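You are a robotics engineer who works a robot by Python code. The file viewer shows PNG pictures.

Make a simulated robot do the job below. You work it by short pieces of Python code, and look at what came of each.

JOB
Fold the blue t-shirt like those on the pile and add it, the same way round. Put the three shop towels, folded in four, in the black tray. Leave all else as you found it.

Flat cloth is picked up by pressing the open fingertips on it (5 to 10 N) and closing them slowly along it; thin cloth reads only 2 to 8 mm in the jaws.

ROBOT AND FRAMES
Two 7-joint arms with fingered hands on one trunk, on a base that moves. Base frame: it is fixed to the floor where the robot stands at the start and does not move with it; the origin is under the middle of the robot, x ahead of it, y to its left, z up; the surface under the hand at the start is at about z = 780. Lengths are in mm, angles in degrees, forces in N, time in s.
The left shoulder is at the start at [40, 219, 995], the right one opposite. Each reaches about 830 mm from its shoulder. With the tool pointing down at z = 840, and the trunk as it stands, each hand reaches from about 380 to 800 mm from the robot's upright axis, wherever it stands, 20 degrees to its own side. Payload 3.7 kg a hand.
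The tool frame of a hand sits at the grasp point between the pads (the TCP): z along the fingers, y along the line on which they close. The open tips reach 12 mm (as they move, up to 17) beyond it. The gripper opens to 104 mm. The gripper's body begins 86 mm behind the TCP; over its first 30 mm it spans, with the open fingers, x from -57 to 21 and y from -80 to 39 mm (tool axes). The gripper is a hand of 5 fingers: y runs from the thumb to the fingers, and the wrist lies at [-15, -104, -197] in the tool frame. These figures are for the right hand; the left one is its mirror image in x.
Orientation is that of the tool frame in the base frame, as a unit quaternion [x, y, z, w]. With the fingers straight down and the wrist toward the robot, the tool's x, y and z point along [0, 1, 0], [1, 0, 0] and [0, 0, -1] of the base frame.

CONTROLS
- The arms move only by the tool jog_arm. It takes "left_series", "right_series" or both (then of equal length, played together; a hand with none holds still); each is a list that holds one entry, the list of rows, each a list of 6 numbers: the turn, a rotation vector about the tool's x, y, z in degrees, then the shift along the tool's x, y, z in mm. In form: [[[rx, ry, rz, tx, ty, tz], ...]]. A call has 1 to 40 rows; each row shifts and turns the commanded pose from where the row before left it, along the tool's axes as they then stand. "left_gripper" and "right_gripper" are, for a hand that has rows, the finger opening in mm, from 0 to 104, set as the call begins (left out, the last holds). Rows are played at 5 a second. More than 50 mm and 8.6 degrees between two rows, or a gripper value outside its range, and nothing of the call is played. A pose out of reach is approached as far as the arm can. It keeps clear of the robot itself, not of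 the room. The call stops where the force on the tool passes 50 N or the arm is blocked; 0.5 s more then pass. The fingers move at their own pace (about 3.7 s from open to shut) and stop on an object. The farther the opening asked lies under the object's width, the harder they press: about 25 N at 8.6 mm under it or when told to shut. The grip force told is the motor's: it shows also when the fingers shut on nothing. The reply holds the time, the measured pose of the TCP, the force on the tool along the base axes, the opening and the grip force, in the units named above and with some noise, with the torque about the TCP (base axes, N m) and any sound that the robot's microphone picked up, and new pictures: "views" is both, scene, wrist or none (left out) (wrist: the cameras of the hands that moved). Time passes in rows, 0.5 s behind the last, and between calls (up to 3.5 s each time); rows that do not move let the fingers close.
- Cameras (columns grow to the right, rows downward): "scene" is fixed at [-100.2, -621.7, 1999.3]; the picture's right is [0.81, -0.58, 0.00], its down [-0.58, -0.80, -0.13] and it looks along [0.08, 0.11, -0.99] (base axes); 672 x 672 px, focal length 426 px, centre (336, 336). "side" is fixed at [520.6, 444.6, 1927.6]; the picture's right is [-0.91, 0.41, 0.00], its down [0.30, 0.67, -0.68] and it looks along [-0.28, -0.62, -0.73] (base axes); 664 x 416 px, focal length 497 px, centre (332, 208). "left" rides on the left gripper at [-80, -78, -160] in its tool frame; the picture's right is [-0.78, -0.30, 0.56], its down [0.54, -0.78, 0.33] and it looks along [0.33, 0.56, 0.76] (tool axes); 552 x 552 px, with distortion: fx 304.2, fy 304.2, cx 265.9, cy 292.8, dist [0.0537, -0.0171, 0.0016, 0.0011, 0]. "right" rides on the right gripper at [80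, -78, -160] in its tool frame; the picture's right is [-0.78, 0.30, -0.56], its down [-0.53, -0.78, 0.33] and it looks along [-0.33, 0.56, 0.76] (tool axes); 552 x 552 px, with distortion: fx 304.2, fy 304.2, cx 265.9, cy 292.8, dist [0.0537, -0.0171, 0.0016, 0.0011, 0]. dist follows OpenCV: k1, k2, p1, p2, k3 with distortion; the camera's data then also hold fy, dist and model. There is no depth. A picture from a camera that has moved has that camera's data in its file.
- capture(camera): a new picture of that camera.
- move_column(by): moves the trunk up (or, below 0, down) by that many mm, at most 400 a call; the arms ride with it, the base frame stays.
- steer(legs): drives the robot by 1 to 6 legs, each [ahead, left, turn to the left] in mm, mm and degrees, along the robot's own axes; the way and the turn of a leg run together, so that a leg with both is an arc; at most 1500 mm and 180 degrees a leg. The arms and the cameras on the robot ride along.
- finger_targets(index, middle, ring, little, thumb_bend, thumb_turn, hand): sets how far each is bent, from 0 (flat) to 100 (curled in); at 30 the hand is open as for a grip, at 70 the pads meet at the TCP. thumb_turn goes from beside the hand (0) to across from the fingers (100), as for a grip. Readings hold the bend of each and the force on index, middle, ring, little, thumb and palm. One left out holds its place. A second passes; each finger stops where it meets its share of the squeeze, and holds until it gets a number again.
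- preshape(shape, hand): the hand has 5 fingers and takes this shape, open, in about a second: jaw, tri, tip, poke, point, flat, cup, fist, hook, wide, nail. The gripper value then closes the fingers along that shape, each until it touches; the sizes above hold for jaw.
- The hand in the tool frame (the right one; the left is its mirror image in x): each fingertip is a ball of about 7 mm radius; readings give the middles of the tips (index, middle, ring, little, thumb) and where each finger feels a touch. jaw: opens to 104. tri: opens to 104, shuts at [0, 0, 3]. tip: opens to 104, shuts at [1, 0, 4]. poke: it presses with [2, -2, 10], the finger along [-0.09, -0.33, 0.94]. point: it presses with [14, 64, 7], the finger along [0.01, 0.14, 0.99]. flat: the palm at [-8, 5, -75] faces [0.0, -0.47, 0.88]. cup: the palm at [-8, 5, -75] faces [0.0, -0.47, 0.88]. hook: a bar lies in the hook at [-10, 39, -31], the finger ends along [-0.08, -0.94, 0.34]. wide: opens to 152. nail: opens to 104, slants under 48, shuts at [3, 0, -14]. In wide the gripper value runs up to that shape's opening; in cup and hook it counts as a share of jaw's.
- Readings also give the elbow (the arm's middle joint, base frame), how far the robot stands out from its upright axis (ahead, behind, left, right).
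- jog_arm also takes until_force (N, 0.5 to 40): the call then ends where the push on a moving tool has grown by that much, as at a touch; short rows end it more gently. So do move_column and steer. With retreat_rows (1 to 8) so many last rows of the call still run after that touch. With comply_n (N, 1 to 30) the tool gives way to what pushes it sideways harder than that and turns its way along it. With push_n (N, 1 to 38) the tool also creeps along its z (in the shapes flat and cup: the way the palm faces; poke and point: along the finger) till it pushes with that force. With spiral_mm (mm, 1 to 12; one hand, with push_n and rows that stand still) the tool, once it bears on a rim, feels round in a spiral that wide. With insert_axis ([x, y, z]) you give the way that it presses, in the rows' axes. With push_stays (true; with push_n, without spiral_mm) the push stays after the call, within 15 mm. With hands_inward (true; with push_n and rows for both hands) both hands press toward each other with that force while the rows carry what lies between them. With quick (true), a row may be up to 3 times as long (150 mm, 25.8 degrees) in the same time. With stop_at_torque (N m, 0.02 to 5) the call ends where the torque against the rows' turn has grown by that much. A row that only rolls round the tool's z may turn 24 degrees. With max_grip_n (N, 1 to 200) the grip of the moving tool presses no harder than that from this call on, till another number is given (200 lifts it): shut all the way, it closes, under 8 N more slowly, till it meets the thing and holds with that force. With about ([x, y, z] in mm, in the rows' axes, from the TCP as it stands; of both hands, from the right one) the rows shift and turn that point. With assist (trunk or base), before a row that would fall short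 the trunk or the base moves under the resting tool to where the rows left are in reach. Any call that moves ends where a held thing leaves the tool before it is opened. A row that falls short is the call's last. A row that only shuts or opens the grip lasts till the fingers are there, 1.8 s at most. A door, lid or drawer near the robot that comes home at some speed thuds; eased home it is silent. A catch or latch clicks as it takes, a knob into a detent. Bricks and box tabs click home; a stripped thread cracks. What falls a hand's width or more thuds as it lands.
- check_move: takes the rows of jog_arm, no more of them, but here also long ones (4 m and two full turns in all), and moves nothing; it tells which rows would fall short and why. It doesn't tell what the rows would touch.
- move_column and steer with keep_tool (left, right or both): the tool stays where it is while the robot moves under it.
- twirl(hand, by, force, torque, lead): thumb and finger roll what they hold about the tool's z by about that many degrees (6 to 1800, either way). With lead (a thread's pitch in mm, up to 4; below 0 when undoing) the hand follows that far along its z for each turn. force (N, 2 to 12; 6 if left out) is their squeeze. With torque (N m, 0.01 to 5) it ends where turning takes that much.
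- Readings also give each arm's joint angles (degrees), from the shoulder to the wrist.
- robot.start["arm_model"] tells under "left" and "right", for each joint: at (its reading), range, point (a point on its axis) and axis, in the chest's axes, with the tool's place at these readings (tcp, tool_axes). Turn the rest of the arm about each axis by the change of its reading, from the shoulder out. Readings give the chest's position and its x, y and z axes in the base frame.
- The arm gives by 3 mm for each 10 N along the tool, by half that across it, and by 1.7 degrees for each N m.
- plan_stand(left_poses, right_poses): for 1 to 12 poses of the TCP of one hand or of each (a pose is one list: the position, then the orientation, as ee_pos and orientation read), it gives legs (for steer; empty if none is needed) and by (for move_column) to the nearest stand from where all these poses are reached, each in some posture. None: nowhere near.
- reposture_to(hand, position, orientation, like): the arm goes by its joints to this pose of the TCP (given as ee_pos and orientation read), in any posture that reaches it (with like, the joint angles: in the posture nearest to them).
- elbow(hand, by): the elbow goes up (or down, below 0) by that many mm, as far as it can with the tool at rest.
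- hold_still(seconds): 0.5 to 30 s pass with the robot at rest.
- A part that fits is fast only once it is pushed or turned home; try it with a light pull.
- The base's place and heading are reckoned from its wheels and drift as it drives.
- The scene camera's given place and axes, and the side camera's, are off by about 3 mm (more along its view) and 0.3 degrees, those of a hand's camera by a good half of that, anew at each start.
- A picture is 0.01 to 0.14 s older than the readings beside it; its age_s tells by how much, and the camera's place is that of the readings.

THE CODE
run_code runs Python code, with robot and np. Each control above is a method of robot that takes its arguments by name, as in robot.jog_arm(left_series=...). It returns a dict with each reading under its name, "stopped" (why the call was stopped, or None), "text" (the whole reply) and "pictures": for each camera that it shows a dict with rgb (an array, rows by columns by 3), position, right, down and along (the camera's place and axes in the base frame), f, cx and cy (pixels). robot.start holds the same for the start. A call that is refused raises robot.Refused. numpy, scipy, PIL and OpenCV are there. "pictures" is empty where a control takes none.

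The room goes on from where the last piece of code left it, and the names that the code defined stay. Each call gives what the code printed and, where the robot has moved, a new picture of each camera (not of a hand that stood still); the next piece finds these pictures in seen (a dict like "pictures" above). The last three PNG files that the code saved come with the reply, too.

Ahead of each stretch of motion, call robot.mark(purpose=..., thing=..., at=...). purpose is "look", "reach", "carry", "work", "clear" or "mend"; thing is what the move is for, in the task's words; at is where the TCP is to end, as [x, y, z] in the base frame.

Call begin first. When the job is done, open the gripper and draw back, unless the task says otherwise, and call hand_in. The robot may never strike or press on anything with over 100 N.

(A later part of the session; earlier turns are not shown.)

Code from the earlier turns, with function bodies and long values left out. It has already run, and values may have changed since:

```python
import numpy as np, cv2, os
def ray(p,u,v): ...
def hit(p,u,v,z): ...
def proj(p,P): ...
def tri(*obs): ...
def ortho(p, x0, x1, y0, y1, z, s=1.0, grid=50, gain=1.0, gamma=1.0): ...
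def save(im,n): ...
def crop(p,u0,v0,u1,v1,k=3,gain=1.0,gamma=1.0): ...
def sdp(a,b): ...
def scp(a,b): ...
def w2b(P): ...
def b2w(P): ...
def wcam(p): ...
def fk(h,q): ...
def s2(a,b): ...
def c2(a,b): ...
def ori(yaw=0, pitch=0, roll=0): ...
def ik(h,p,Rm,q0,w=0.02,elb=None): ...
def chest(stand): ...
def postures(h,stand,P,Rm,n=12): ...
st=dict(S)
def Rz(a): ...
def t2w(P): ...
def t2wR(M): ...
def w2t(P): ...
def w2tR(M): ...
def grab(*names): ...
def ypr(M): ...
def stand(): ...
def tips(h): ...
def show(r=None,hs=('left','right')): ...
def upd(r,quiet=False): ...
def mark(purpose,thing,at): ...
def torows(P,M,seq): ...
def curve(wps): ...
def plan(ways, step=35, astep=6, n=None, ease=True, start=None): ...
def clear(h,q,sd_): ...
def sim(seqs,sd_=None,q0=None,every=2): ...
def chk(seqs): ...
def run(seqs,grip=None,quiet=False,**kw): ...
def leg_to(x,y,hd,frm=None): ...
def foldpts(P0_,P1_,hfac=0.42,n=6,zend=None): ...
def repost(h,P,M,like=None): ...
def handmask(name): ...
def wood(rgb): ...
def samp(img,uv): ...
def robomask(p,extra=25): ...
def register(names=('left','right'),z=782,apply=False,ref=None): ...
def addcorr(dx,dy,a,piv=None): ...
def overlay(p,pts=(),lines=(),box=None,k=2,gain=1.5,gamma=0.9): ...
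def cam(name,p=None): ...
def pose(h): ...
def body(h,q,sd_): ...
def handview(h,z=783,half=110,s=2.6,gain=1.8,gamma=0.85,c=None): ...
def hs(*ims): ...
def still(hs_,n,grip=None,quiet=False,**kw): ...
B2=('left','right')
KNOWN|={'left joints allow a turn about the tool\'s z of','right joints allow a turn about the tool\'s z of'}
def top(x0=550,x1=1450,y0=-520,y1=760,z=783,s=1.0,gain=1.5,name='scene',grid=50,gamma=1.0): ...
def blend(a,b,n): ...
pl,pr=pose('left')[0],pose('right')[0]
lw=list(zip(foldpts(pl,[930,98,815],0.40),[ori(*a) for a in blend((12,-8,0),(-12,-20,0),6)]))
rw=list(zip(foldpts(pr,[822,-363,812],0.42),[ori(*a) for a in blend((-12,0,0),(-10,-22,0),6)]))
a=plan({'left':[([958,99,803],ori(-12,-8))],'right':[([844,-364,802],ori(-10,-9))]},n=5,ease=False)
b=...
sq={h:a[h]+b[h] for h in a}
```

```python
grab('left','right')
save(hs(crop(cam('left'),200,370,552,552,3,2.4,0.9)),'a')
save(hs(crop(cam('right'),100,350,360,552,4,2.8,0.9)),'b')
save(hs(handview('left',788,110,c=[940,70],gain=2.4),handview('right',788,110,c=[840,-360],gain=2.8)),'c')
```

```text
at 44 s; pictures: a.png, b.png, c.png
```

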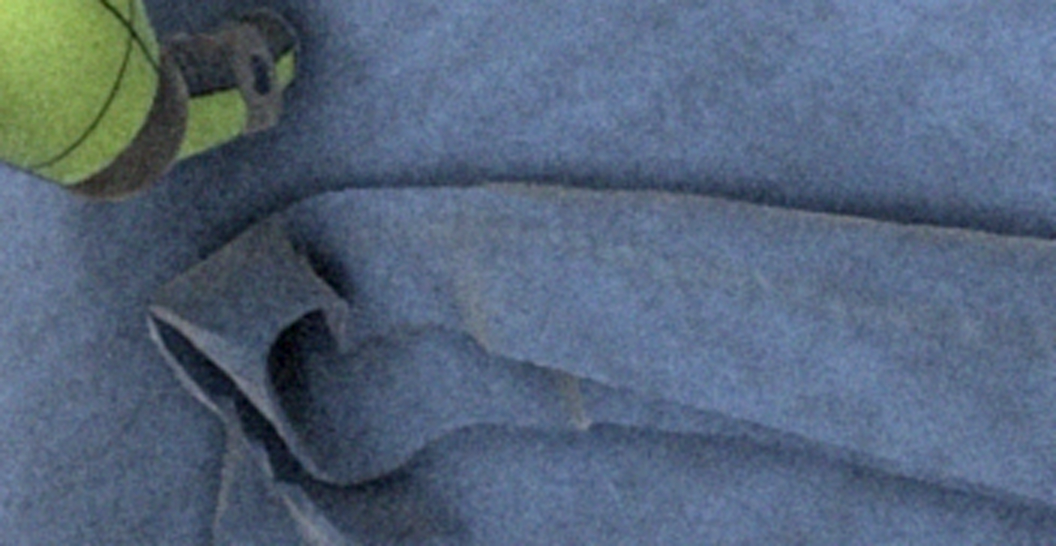

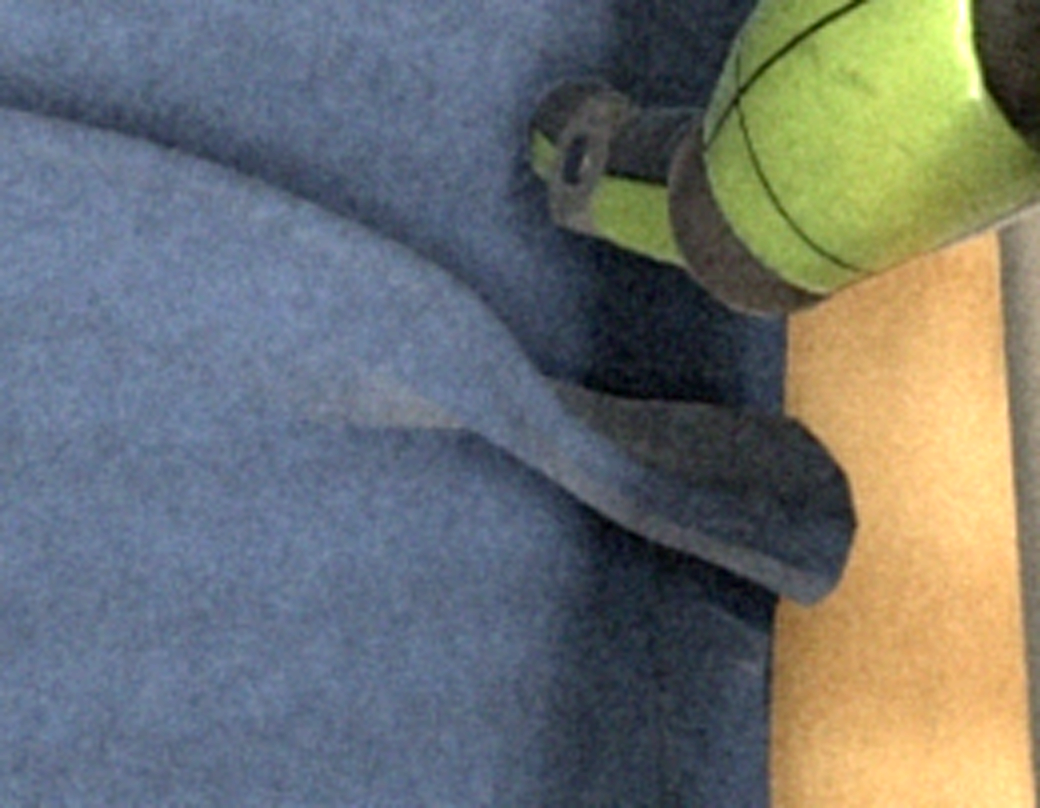

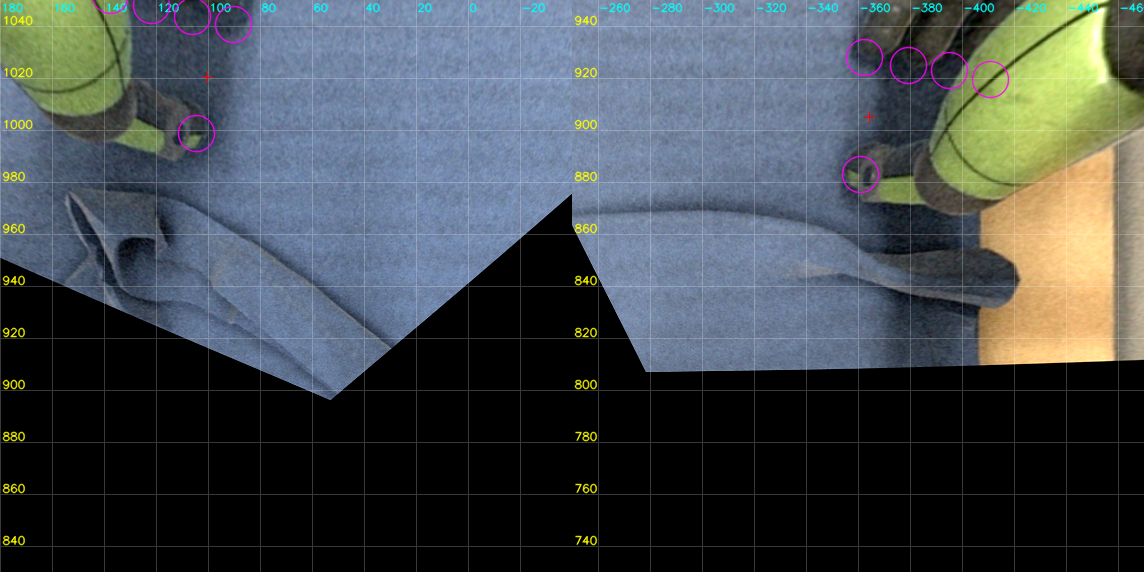

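```python
mark('work','blue t-shirt',[1010,118,801])
a=plan({'left':[([1005,104,838],ori(-12,0)),([915,122,838],ori(-12,0)),([885,126,803],ori(-12,-3))],'right':[([890,-368,836],ori(-10,0)),([805,-378,836],ori(-10,0)),([783,-380,801],ori(-10,-3))]},step=30)
b=plan({'left':[([1010,116,801],ori(-12,-3))],'right':[([885,-381,800],ori(-10,-3))]},n=9,ease=False,start={h:a[h][-1] for h in a})
sq={h:a[h]+b[h] for h in a}
sim(sq);chk(sq)
r=run(sq)
grab('left','right')
save(hs(handview('left',788,110,c=[960,70],gain=2.4),handview('right',788,110,c=[840,-360],gain=2.8)),'c')
```

```text
sim left 17 rows; clearance (75, 'palm-table', 16) ikerr 0.0 q [ 78.  13. -87.  30.  71. -48.  23.] elb [ 660.  273. 1056.]
sim right 17 rows; clearance (15, 'lf-Rwall', 16) ikerr 0.0 q [ 61.  18. -17.  36.  28. -62.  -7.] elb [ 511. -290.  991.]
check: every row is in reach
t 48.2 stand [ 264.9   77.1  -11.7 1121.4] out [780.0, 370.0, 340.0, 380.0] 
left [1009.1  116.3  801.2] ypr [-11.9  -3.1   0.2] F [-0.1 -0.   0.2] w 31.4 g 0.0 ff [0.1, 0.0, 0.0, 0.0, 0.0, 0.0] elb [ 659.  280. 1060.] q [78, 14, -89, 33, 71, -48, 25]
right [ 885.7 -380.9  799.9] ypr [-10.   -2.7  -0.1] F [-0.8  0.5  0.2] w 31.1 g 0.0 ff [0.1, 0.1, 0.0, 0.0, 0.0, 0.0] elb [ 510. -288.  985.] q [60, 18, -18, 40, 27, -63, -5]
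at 48 s; pictures: scene, right, left, side, c.png
```

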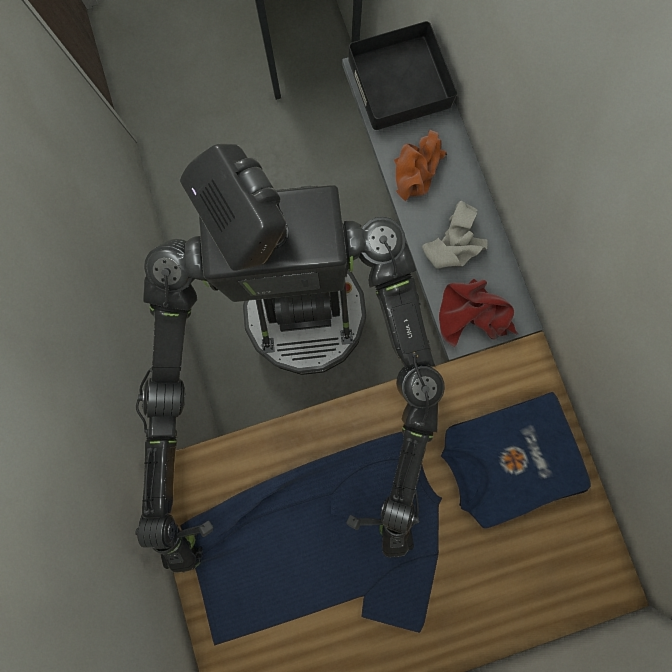

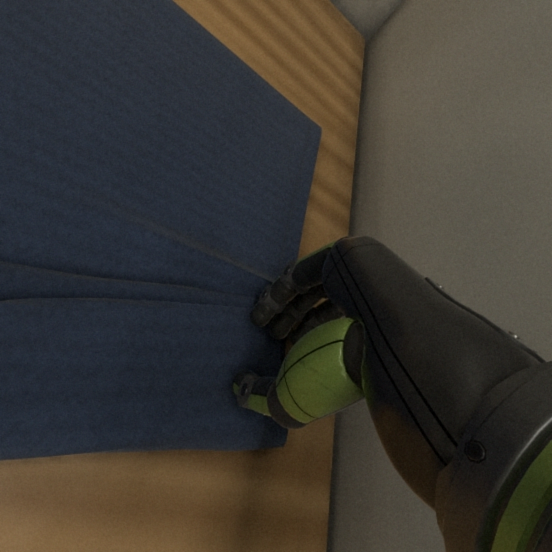

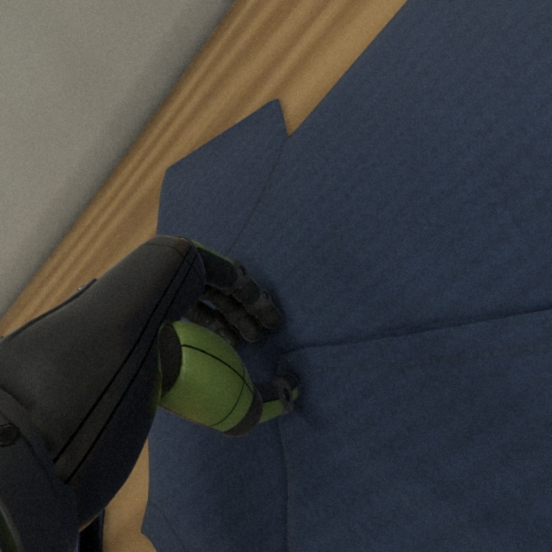

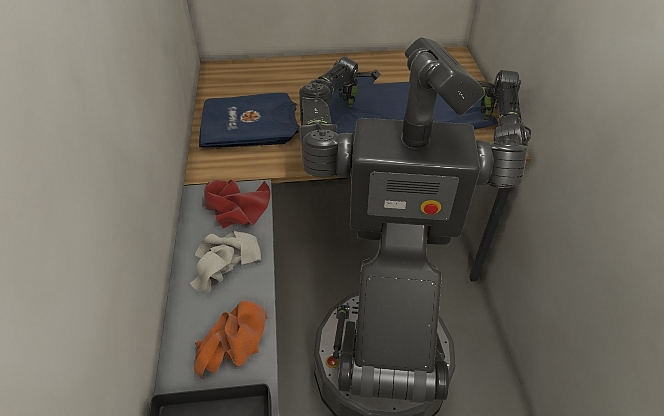

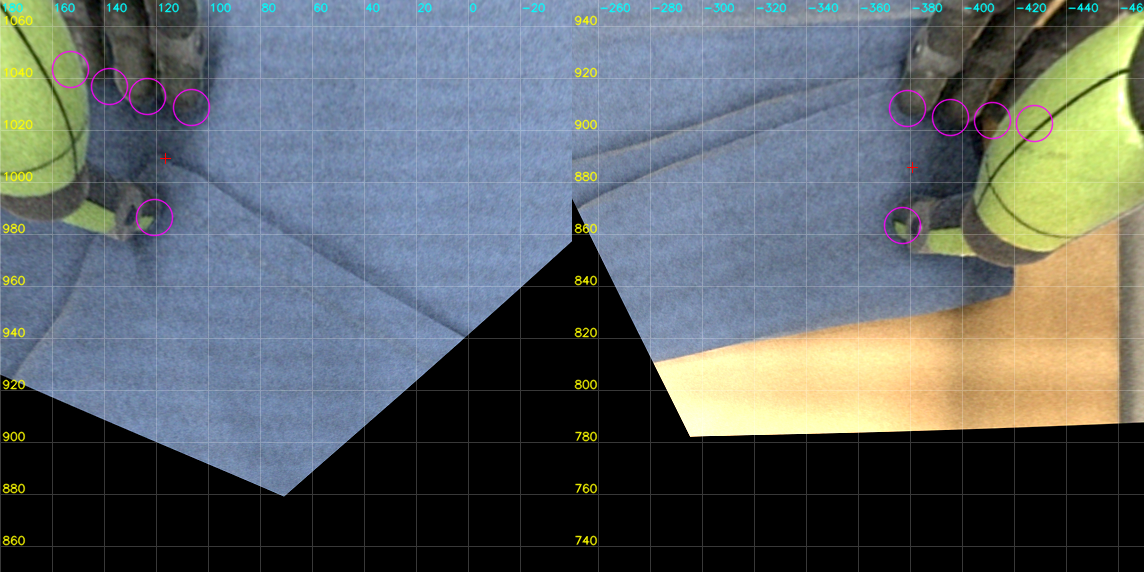

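```python
save(top(640,1350,-480,420,s=1.3,gain=1.9),'a')
save(crop(cam('right'),0,100,400,500,2,2.8,0.9),'b')
```

```text
at 48 s; pictures: a.png, b.png
```

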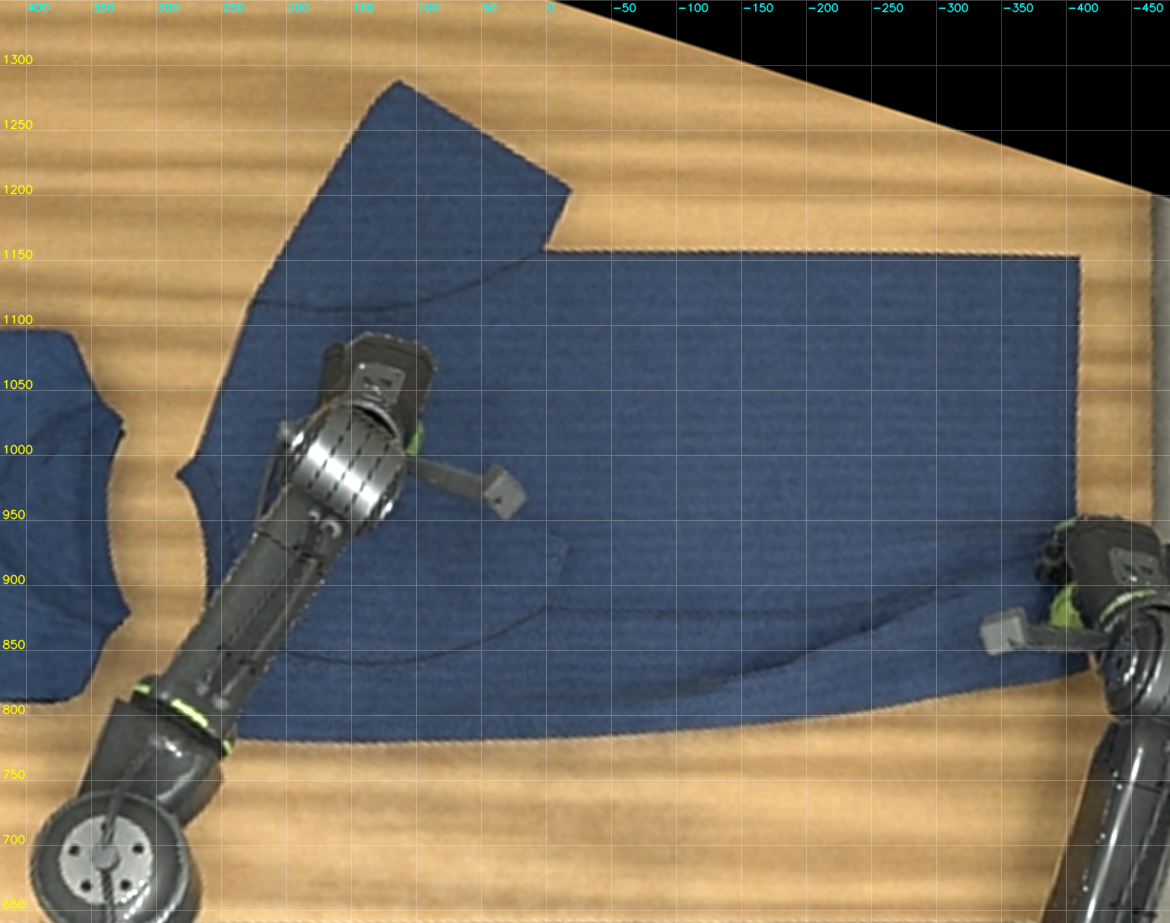

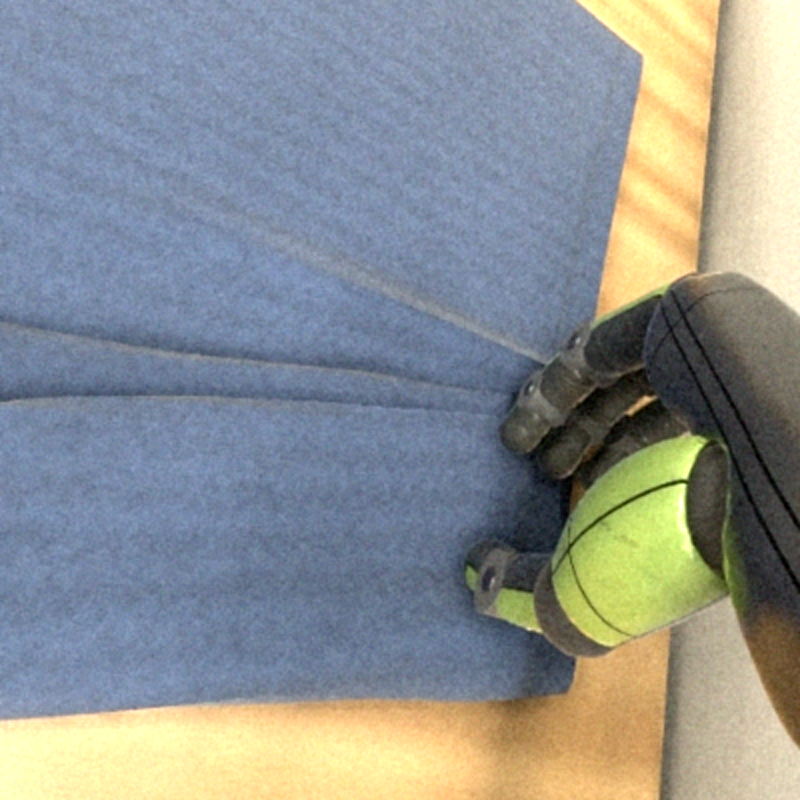

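```python
mark('mend','blue t-shirt',[825,-378,797])
sq=plan({'left':[([1015,112,830],ori(-12,0)),([1025,100,850],ori(-12,0))],'right':[([884,-381,797.5],ori(-10,-1)),([823,-377,797.5],ori(-10,-1))]},n=9,ease=False)
a=plan({'left':[([1012,114,815],ori(-12,-1))],'right':[([885,-381,797.5],ori(-10,-1))]},n=2,ease=False)
b=plan({'left':[([1025,100,850],ori(-12,0))],'right':[([823,-377,797.5],ori(-10,-1))]},n=7,ease=False,start={h:a[h][-1] for h in a})
r=run({h:a[h]+b[h] for h in a})
save(top(640,1350,-480,420,s=1.3,gain=1.9),'a')
```

```text
t 50.3 stand [ 264.9   77.1  -11.7 1121.6] out [800.0, 370.0, 330.0, 420.0] 
left [1024.8   99.6  850.4] ypr [-11.9  -0.    0.1] F [-0.1 -0.3  0. ] w 31.4 g 0.0 ff [0.0, 0.0, 0.0, 0.0, 0.1, 0.0] elb [ 663.  268. 1081.] q [82, 12, -87, 31, 70, -50, 25]
right [ 822.1 -377.   797.8] ypr [-9.9 -0.9  0.4] F [0.5 0.2 0.6] w 31.1 g 0.0 ff [0.1, 0.0, 0.1, 0.0, 0.0, 0.0] elb [ 443. -315.  923.] q [43, 25, -14, 69, 28, -72, 2]
at 50 s; pictures: scene, right, left, side, a.png
```

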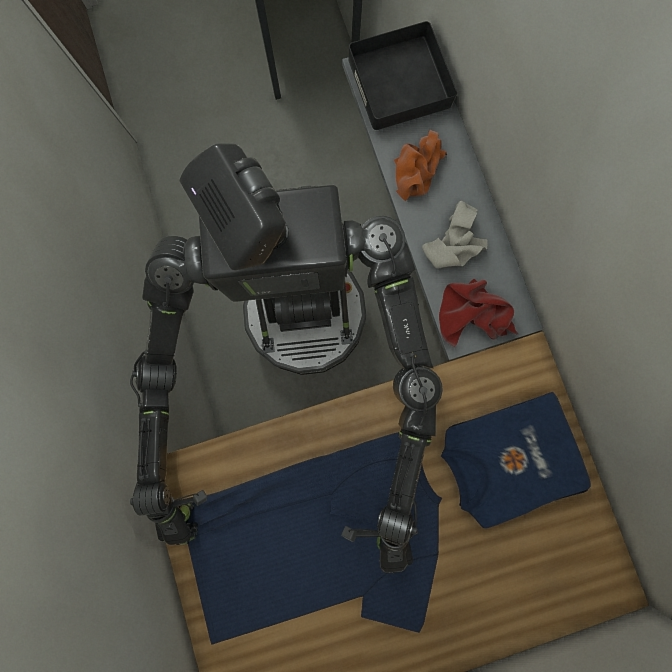

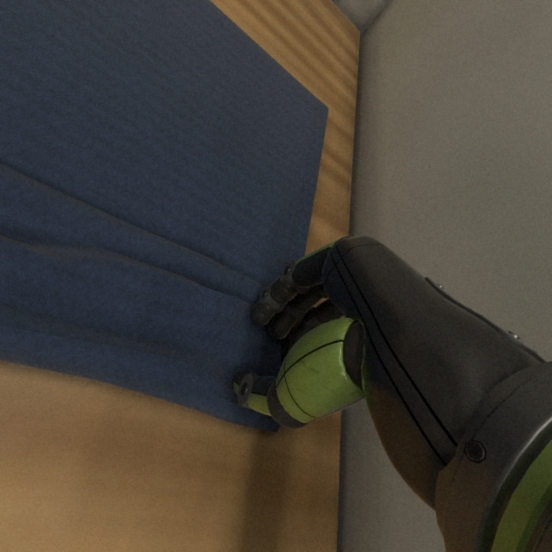

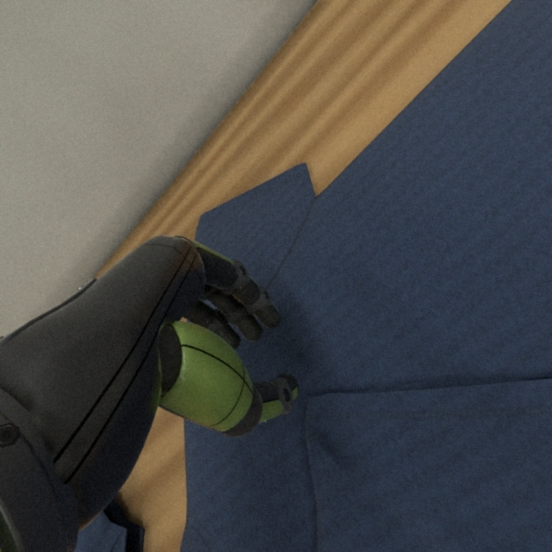

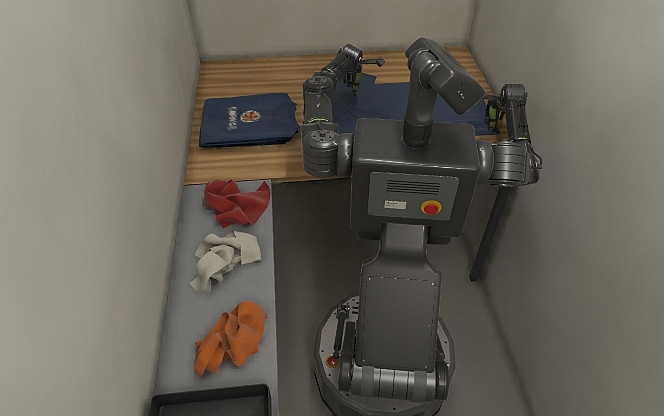

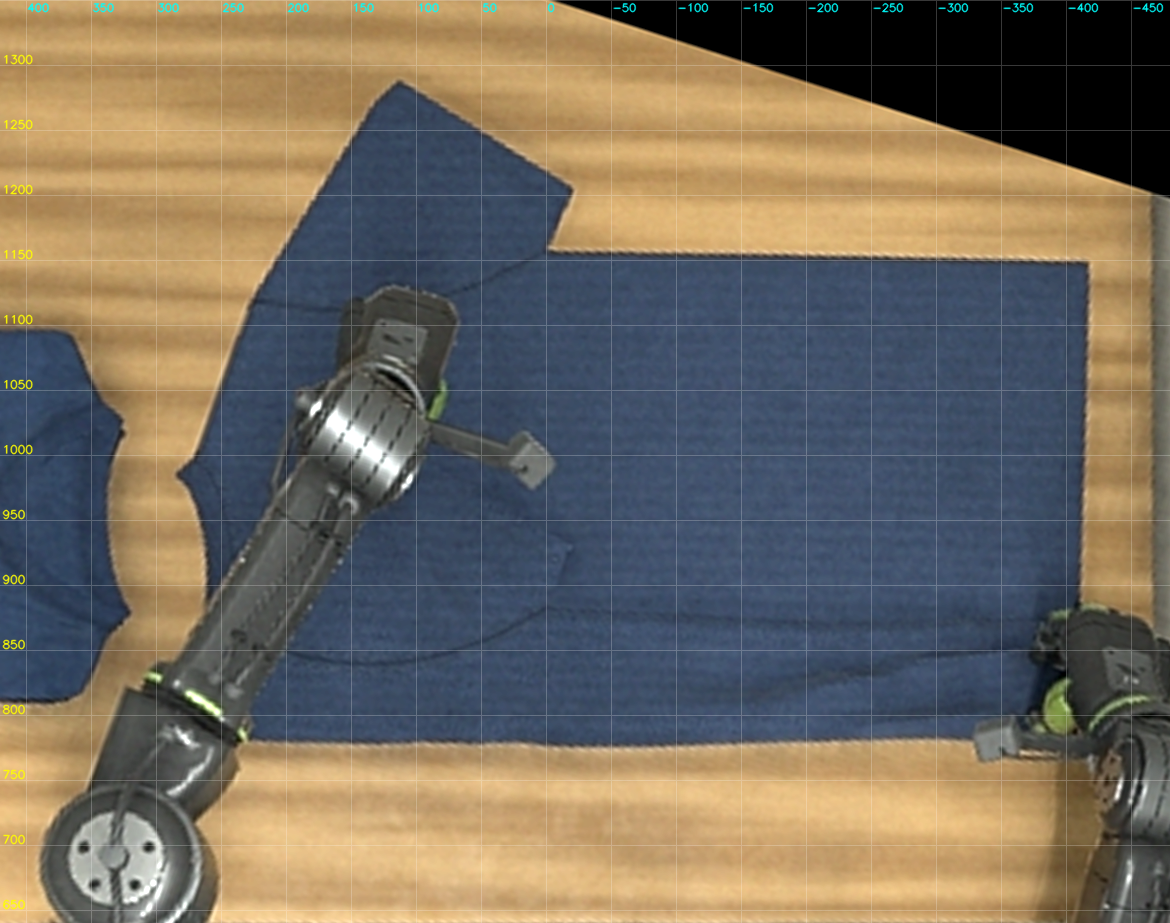

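```python
mark('reach','blue t-shirt',[1255,103,850])
sq=plan({'left':[([1020,108,852],ori(-9)),([995,140,855],ori(0))],'right':[([823,-375,825],ori(-10)),([862,-325,850],ori(-6))]},step=25)
sim(sq);chk(sq);run(sq,{'left':28,'right':28},quiet=True)
r=upd(robot.steer(legs=[leg_to(520,42,-11.7)]))
grab('left','right','scene');register()
```

```text
sim left 6 rows; clearance (125, 'palm-table', 0) ikerr 0.0 q [ 84.  24. -92.  54.  59. -57.  52.] elb [ 661.  334. 1088.]
sim right 6 rows; clearance (20, 'lf-Rwall', 0) ikerr 0.0 q [ 52.  20. -17.  65.  28. -75.   1.] elb [ 481. -296.  952.]
check: every row is in reach
  > stopped in row 4 (right hand): the held thing left the tool; the commanded pose is now the measured one
t 54.0 stand [ 517.5   44.1  -11.3 1118.9] out [790.0, 370.0, 360.0, 420.0] 
left [1267.4   82.9  853. ] ypr [-6.4  0.2 -0.2] F [-0.2  0.  -0.2] w 30.0 g 0.1 ff [0.0, 0.1, 0.0, 0.1, 0.1, 0.0] elb [ 917.  268. 1091.] q [85, 18, -94, 43, 68, -51, 40]
right [1080.4 -400.1  836. ] ypr [-8.9 -0.3 -0.1] F [-0.3  0.4 -0.3] w 26.3 g 0.0 ff [0.0, 0.0, 0.1, 0.0, 0.1, 0.0] elb [ 707. -349.  934.] q [46, 25, -14, 72, 28, -77, 3]
left dx,dy,deg [-3.52 -2.98  0.01] cost 0.0021 -> 0.0001 shift at hand [-3.5 -2.8 -0. ]
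right dx,dy,deg [-5.58  0.92 -0.11] cost 0.0175 -> 0.0005 shift at hand [-6.4 -0.1  0. ]
both dx,dy,deg [-3.85  1.01 -0.37] cost 0.0196 -> 0.0008 shift at hand [-5.2 -3.2  0. ]
at 54 s; pictures: scene, right, left, side
```

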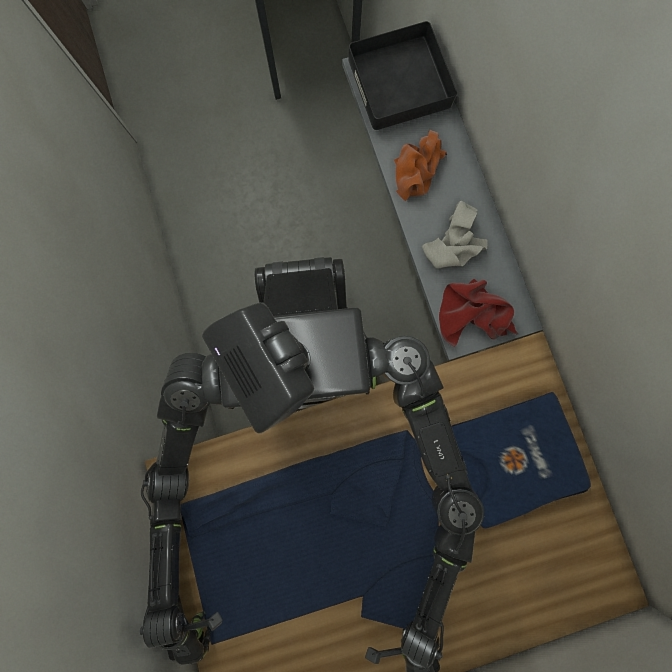

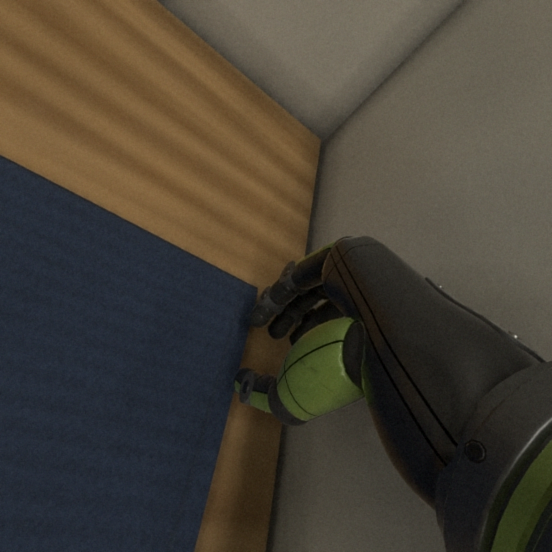

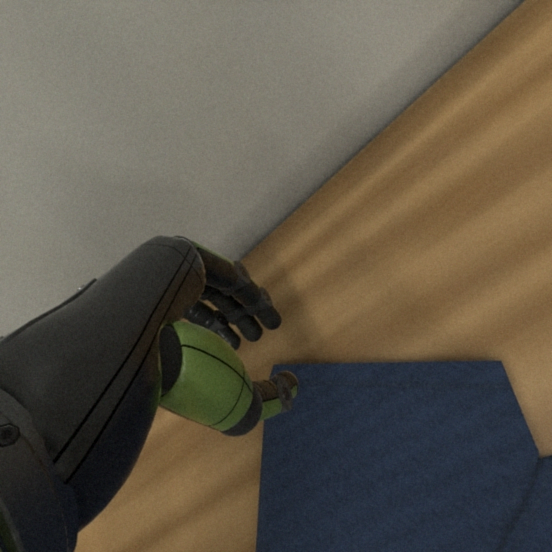

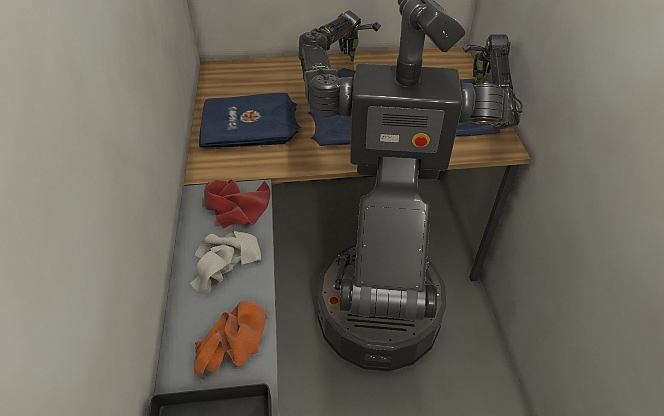

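```python
class Halt(Exception): pass
def run(seqs,grip=None,quiet=False,ok=False,**kw):
    a={h+'_series':[torows(*pose(h),s)] for h,s in seqs.items()}
    for h,g in (grip or {}).items(): a[h+'_gripper']=g
    r=upd(robot.jog_arm(**a,**kw),quiet)
    if (r['stopped'] or 'short' in r['text']) and not ok:
        if quiet: show()
        raise Halt(str(r['stopped']))
    return r
addcorr(-3.85,1.0,-0.37)
save(top(640,1350,-480,420,s=1.3,gain=1.9),'a')
save(hs(handview('left',783,110,c=[1230,70],gain=2.4),handview('right',783,110,c=[1100,-370],gain=2.8)),'c')
show()
```

```text
CORR [-8.14  1.37 -0.37]
t 54.0 stand [ 513.6   45.1  -11.7 1118.9] out [790.0, 370.0, 360.0, 420.0] 
left [1263.8   79.1  853. ] ypr [-6.7  0.2 -0.2] F [-0.2  0.  -0.2] w 30.0 g 0.1 ff [0.0, 0.1, 0.0, 0.1, 0.1, 0.0] elb [ 914.  266. 1091.] q [85, 18, -94, 43, 68, -51, 40]
right [1073.7 -402.8  836. ] ypr [-9.3 -0.3 -0.1] F [-0.3  0.4 -0.3] w 26.3 g 0.0 ff [0.0, 0.0, 0.1, 0.0, 0.1, 0.0] elb [ 700. -350.  934.] q [46, 25, -14, 72, 28, -77, 3]
at 54 s; pictures: a.png, c.png
```

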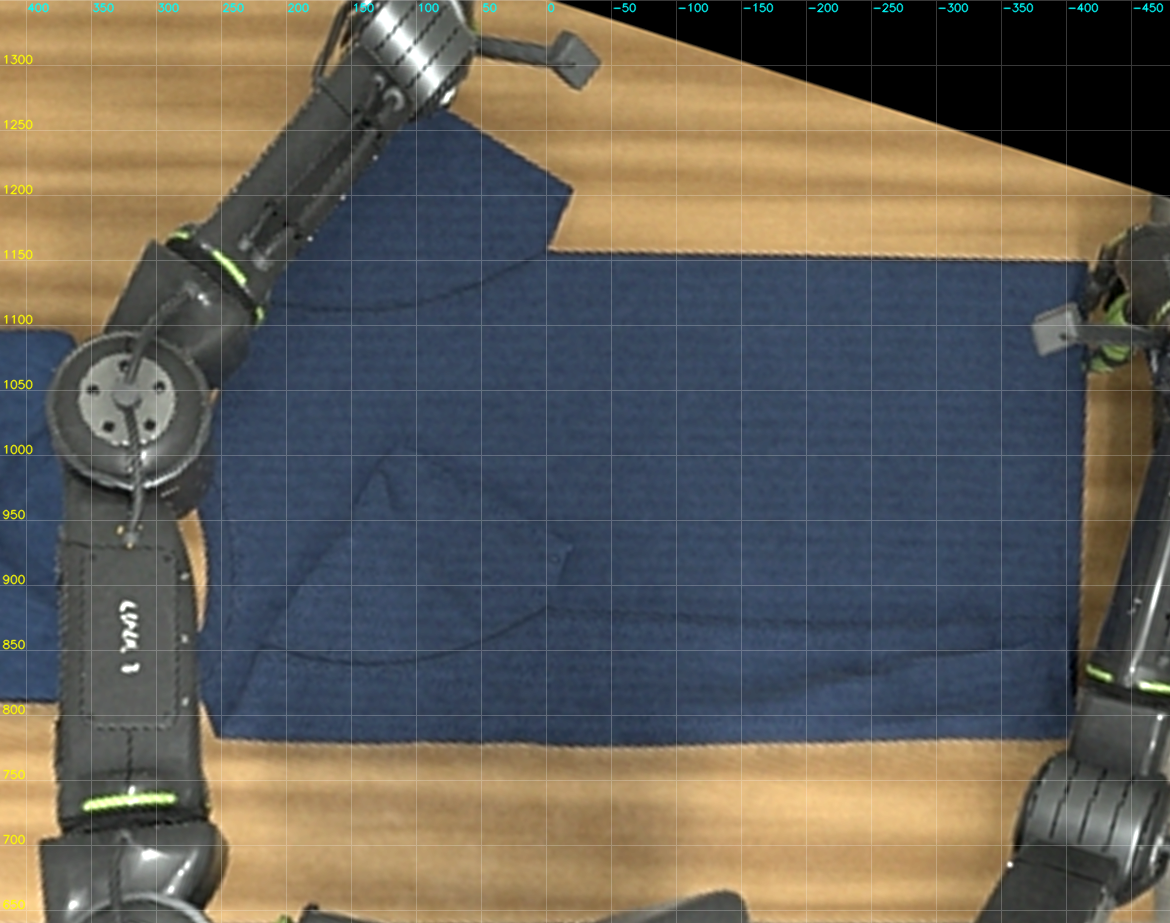

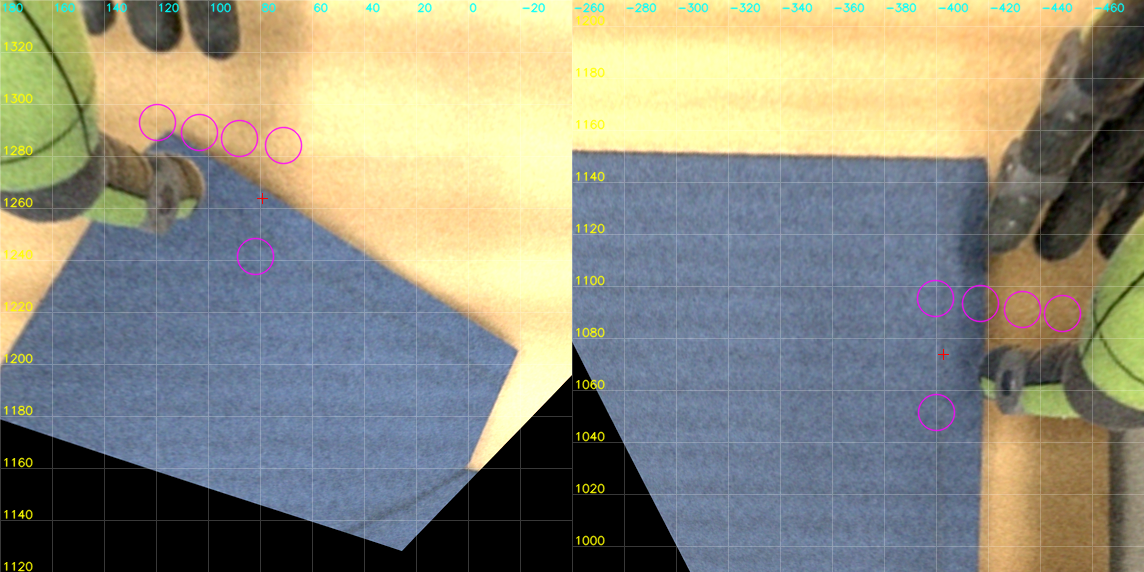

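```python
def pinch(hs_,push=7,n1=4,n2=7,**kw):
    r=still(hs_,n1,quiet=True,push_n=push)
    if r['stopped']: show();raise Halt(r['stopped'])
    for _ in range(2):
        f=[st[h+'_wrist_force'][2] for h in hs_]
        if min(f)>push*0.5: break
        still(hs_,3,quiet=True,push_n=push)
    return still(hs_,n2,{h:0 for h in hs_},push_n=push,**kw)
KNOWN|={'left_mean force','right_mean force'}
mark('reach','blue t-shirt',[1272,110,794])
sq=plan({'left':[([1271,107,822],ori(-1)),([1272,110,800],ori(0))],'right':[([1130,-395,820],ori(-7)),([1136,-394,800],ori(-6))]},step=22)
sim(sq);chk(sq);run(sq,quiet=True)
r=pinch(B2)
save(top(640,1350,-480,420,s=1.3,gain=1.9),'a')
grab('left','right')
save(hs(crop(cam('left'),200,280,400,440,4,2,0.8),crop(cam('right'),160,280,320,440,4,2.6,0.8)),'b')
```

```text
sim left 6 rows; clearance (74, 'palm-table', 5) ikerr 0.0 q [ 80.  14. -95.  32.  67. -47.  42.] elb [ 910.  250. 1061.]
sim right 6 rows; clearance (-4, 'lf-Rwall', 0) ikerr 0.0 q [ 57.  18. -17.  44.  30. -62.  -9.] elb [ 749. -321.  971.]
check: every row is in reach
  > left_touch: [[-6.3, 10.6, 11.9], -, -, -, -]
t 61.0 stand [ 513.6   45.1  -11.7 1119.3] out [780.0, 370.0, 340.0, 370.0] 
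left [1272.8  111.3  789.3] ypr [-0.1  0.5  0.1] F [0.7 1.4 6.5] w 4.8 g 24.8 ff [5.7, 0.1, 0.0, 0.1, 0.0, 0.0] elb [ 909.  251. 1055.] q [78, 15, -94, 32, 64, -46, 42]
right [1136.7 -392.6  792.6] ypr [-6.   0.1 -0.1] F [-0.2  0.8  7.5] w 0.0 g 25.3 ff [0.0, 0.0, 0.1, 0.0, 0.0, 0.0] elb [ 752. -315.  969.] q [57, 17, -18, 43, 28, -61, -7]
at 62 s; pictures: scene, right, left, side, a.png, b.png
```

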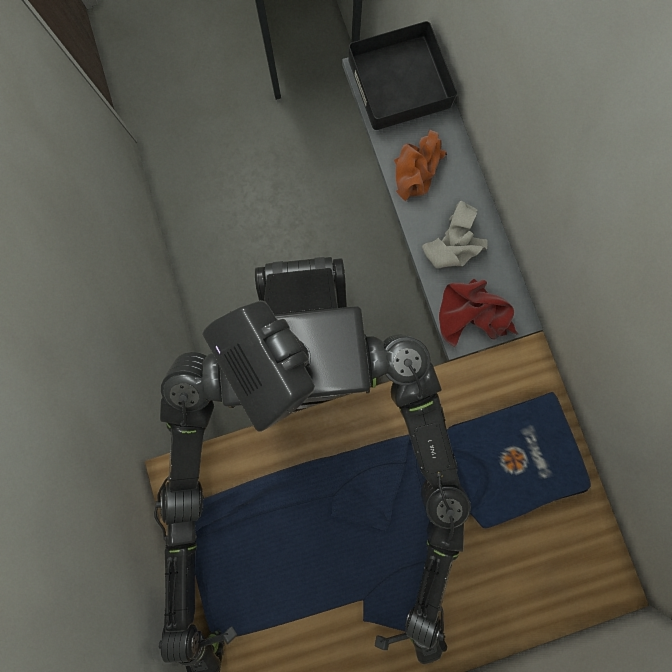

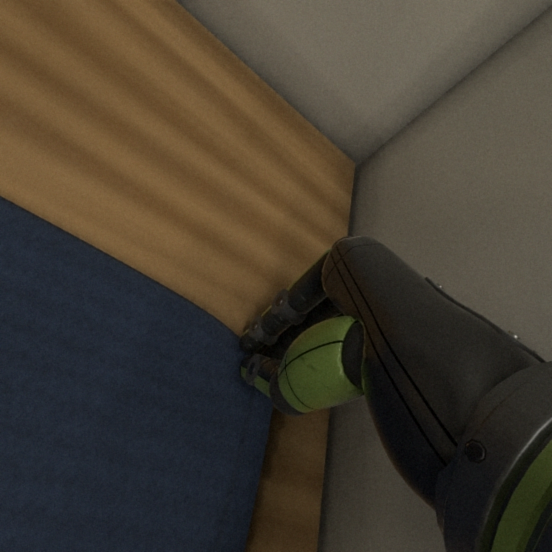

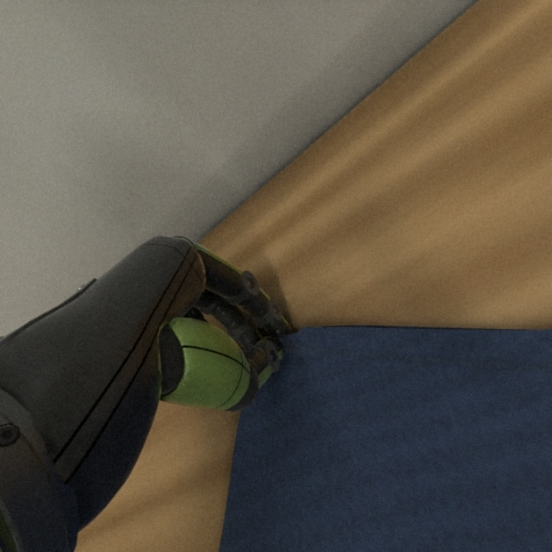

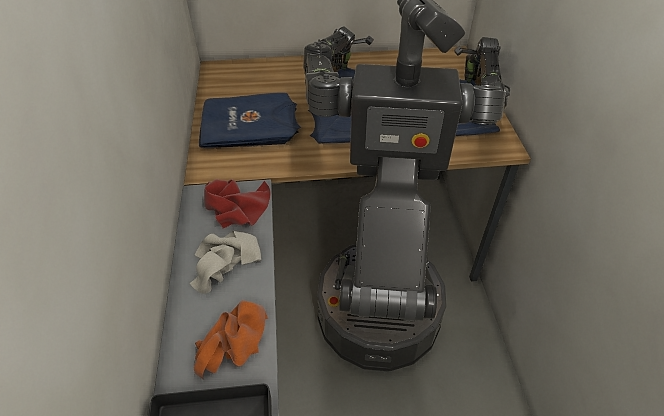

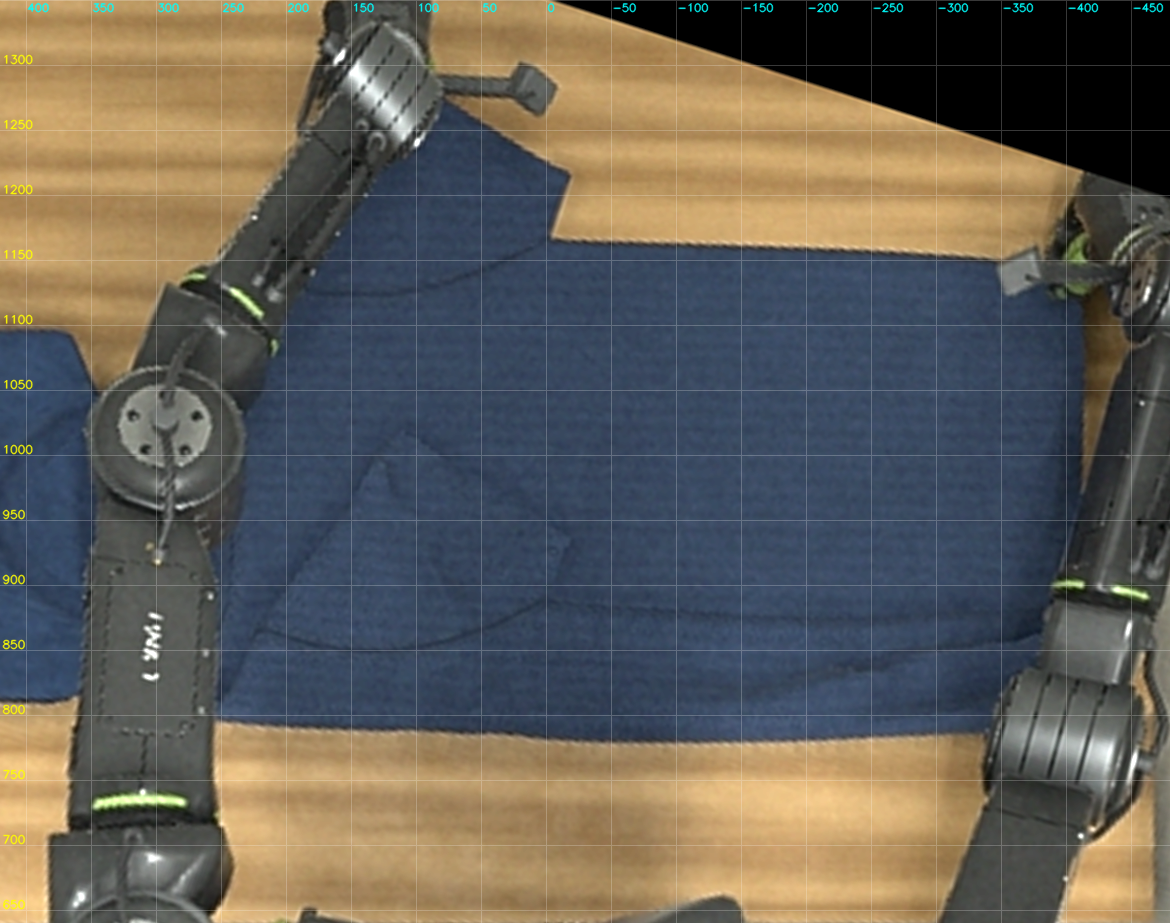

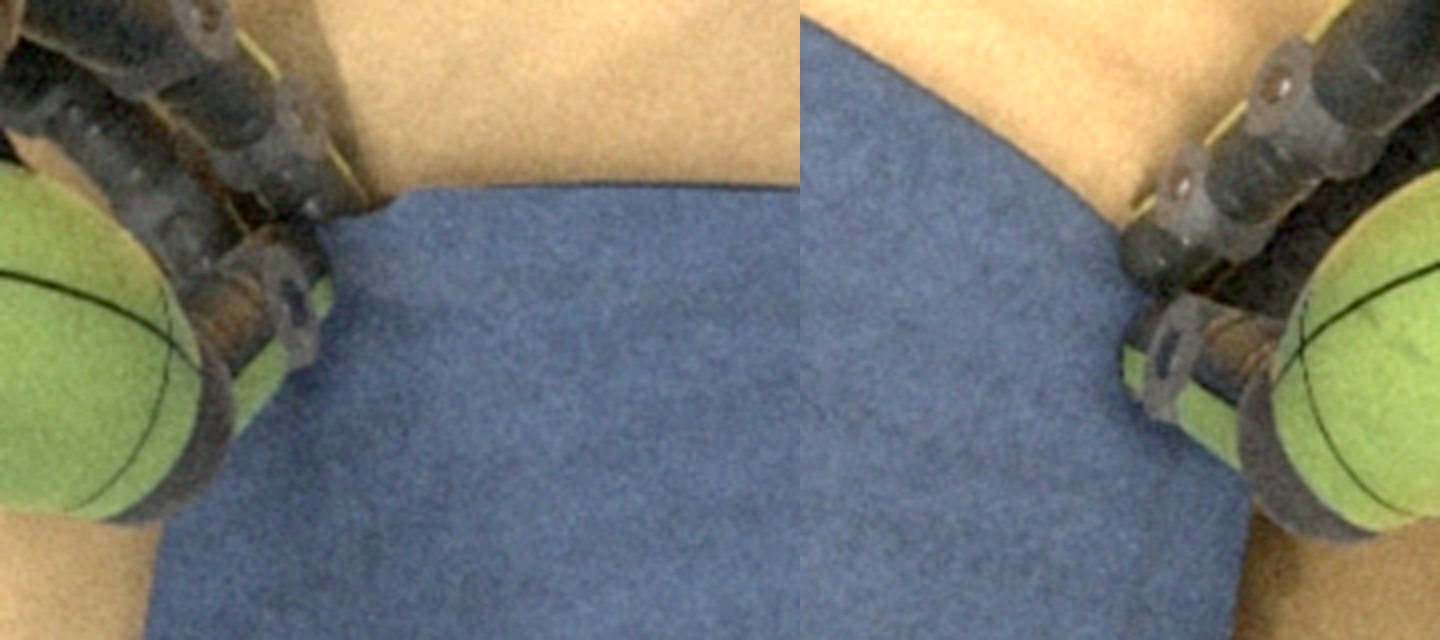

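```python
mark('work','blue t-shirt',[850,110,812])
sq=plan({'left':[([1268,111,812],ori(0)),([1258,111,840],ori(0,3))],'right':[([1135,-392,806],ori(-6)),([1129,-392,822],ori(-6,3))]},step=14)
r=run(sq)
grab('left','right')
save(hs(crop(cam('left'),170,250,430,470,3,2,0.8),crop(cam('right'),130,250,350,470,3,2.6,0.8)),'b')
```

```text
t 65.2 stand [ 513.6   45.1  -11.7 1119.1] out [760.0, 370.0, 400.0, 390.0] 
left [1257.2  109.5  836.2] ypr [-0.3  2.4  0.1] F [ 0.  -0.1  0. ] w 4.4 g 24.0 ff [0.0, 0.1, 0.0, 0.0, 0.0, 0.1] elb [ 910.  298. 1082.] q [83, 24, -95, 52, 58, -53, 54]
right [1128.6 -393.6  817. ] ypr [-6.1  2.7 -0.1] F [-0.3  0.1 -0.5] w 0.0 g 25.4 ff [0.0, 0.1, 0.1, 0.0, 0.0, 0.0] elb [ 735. -327.  954.] q [53, 20, -16, 55, 28, -65, -4]
at 66 s; pictures: scene, right, left, side, b.png
```

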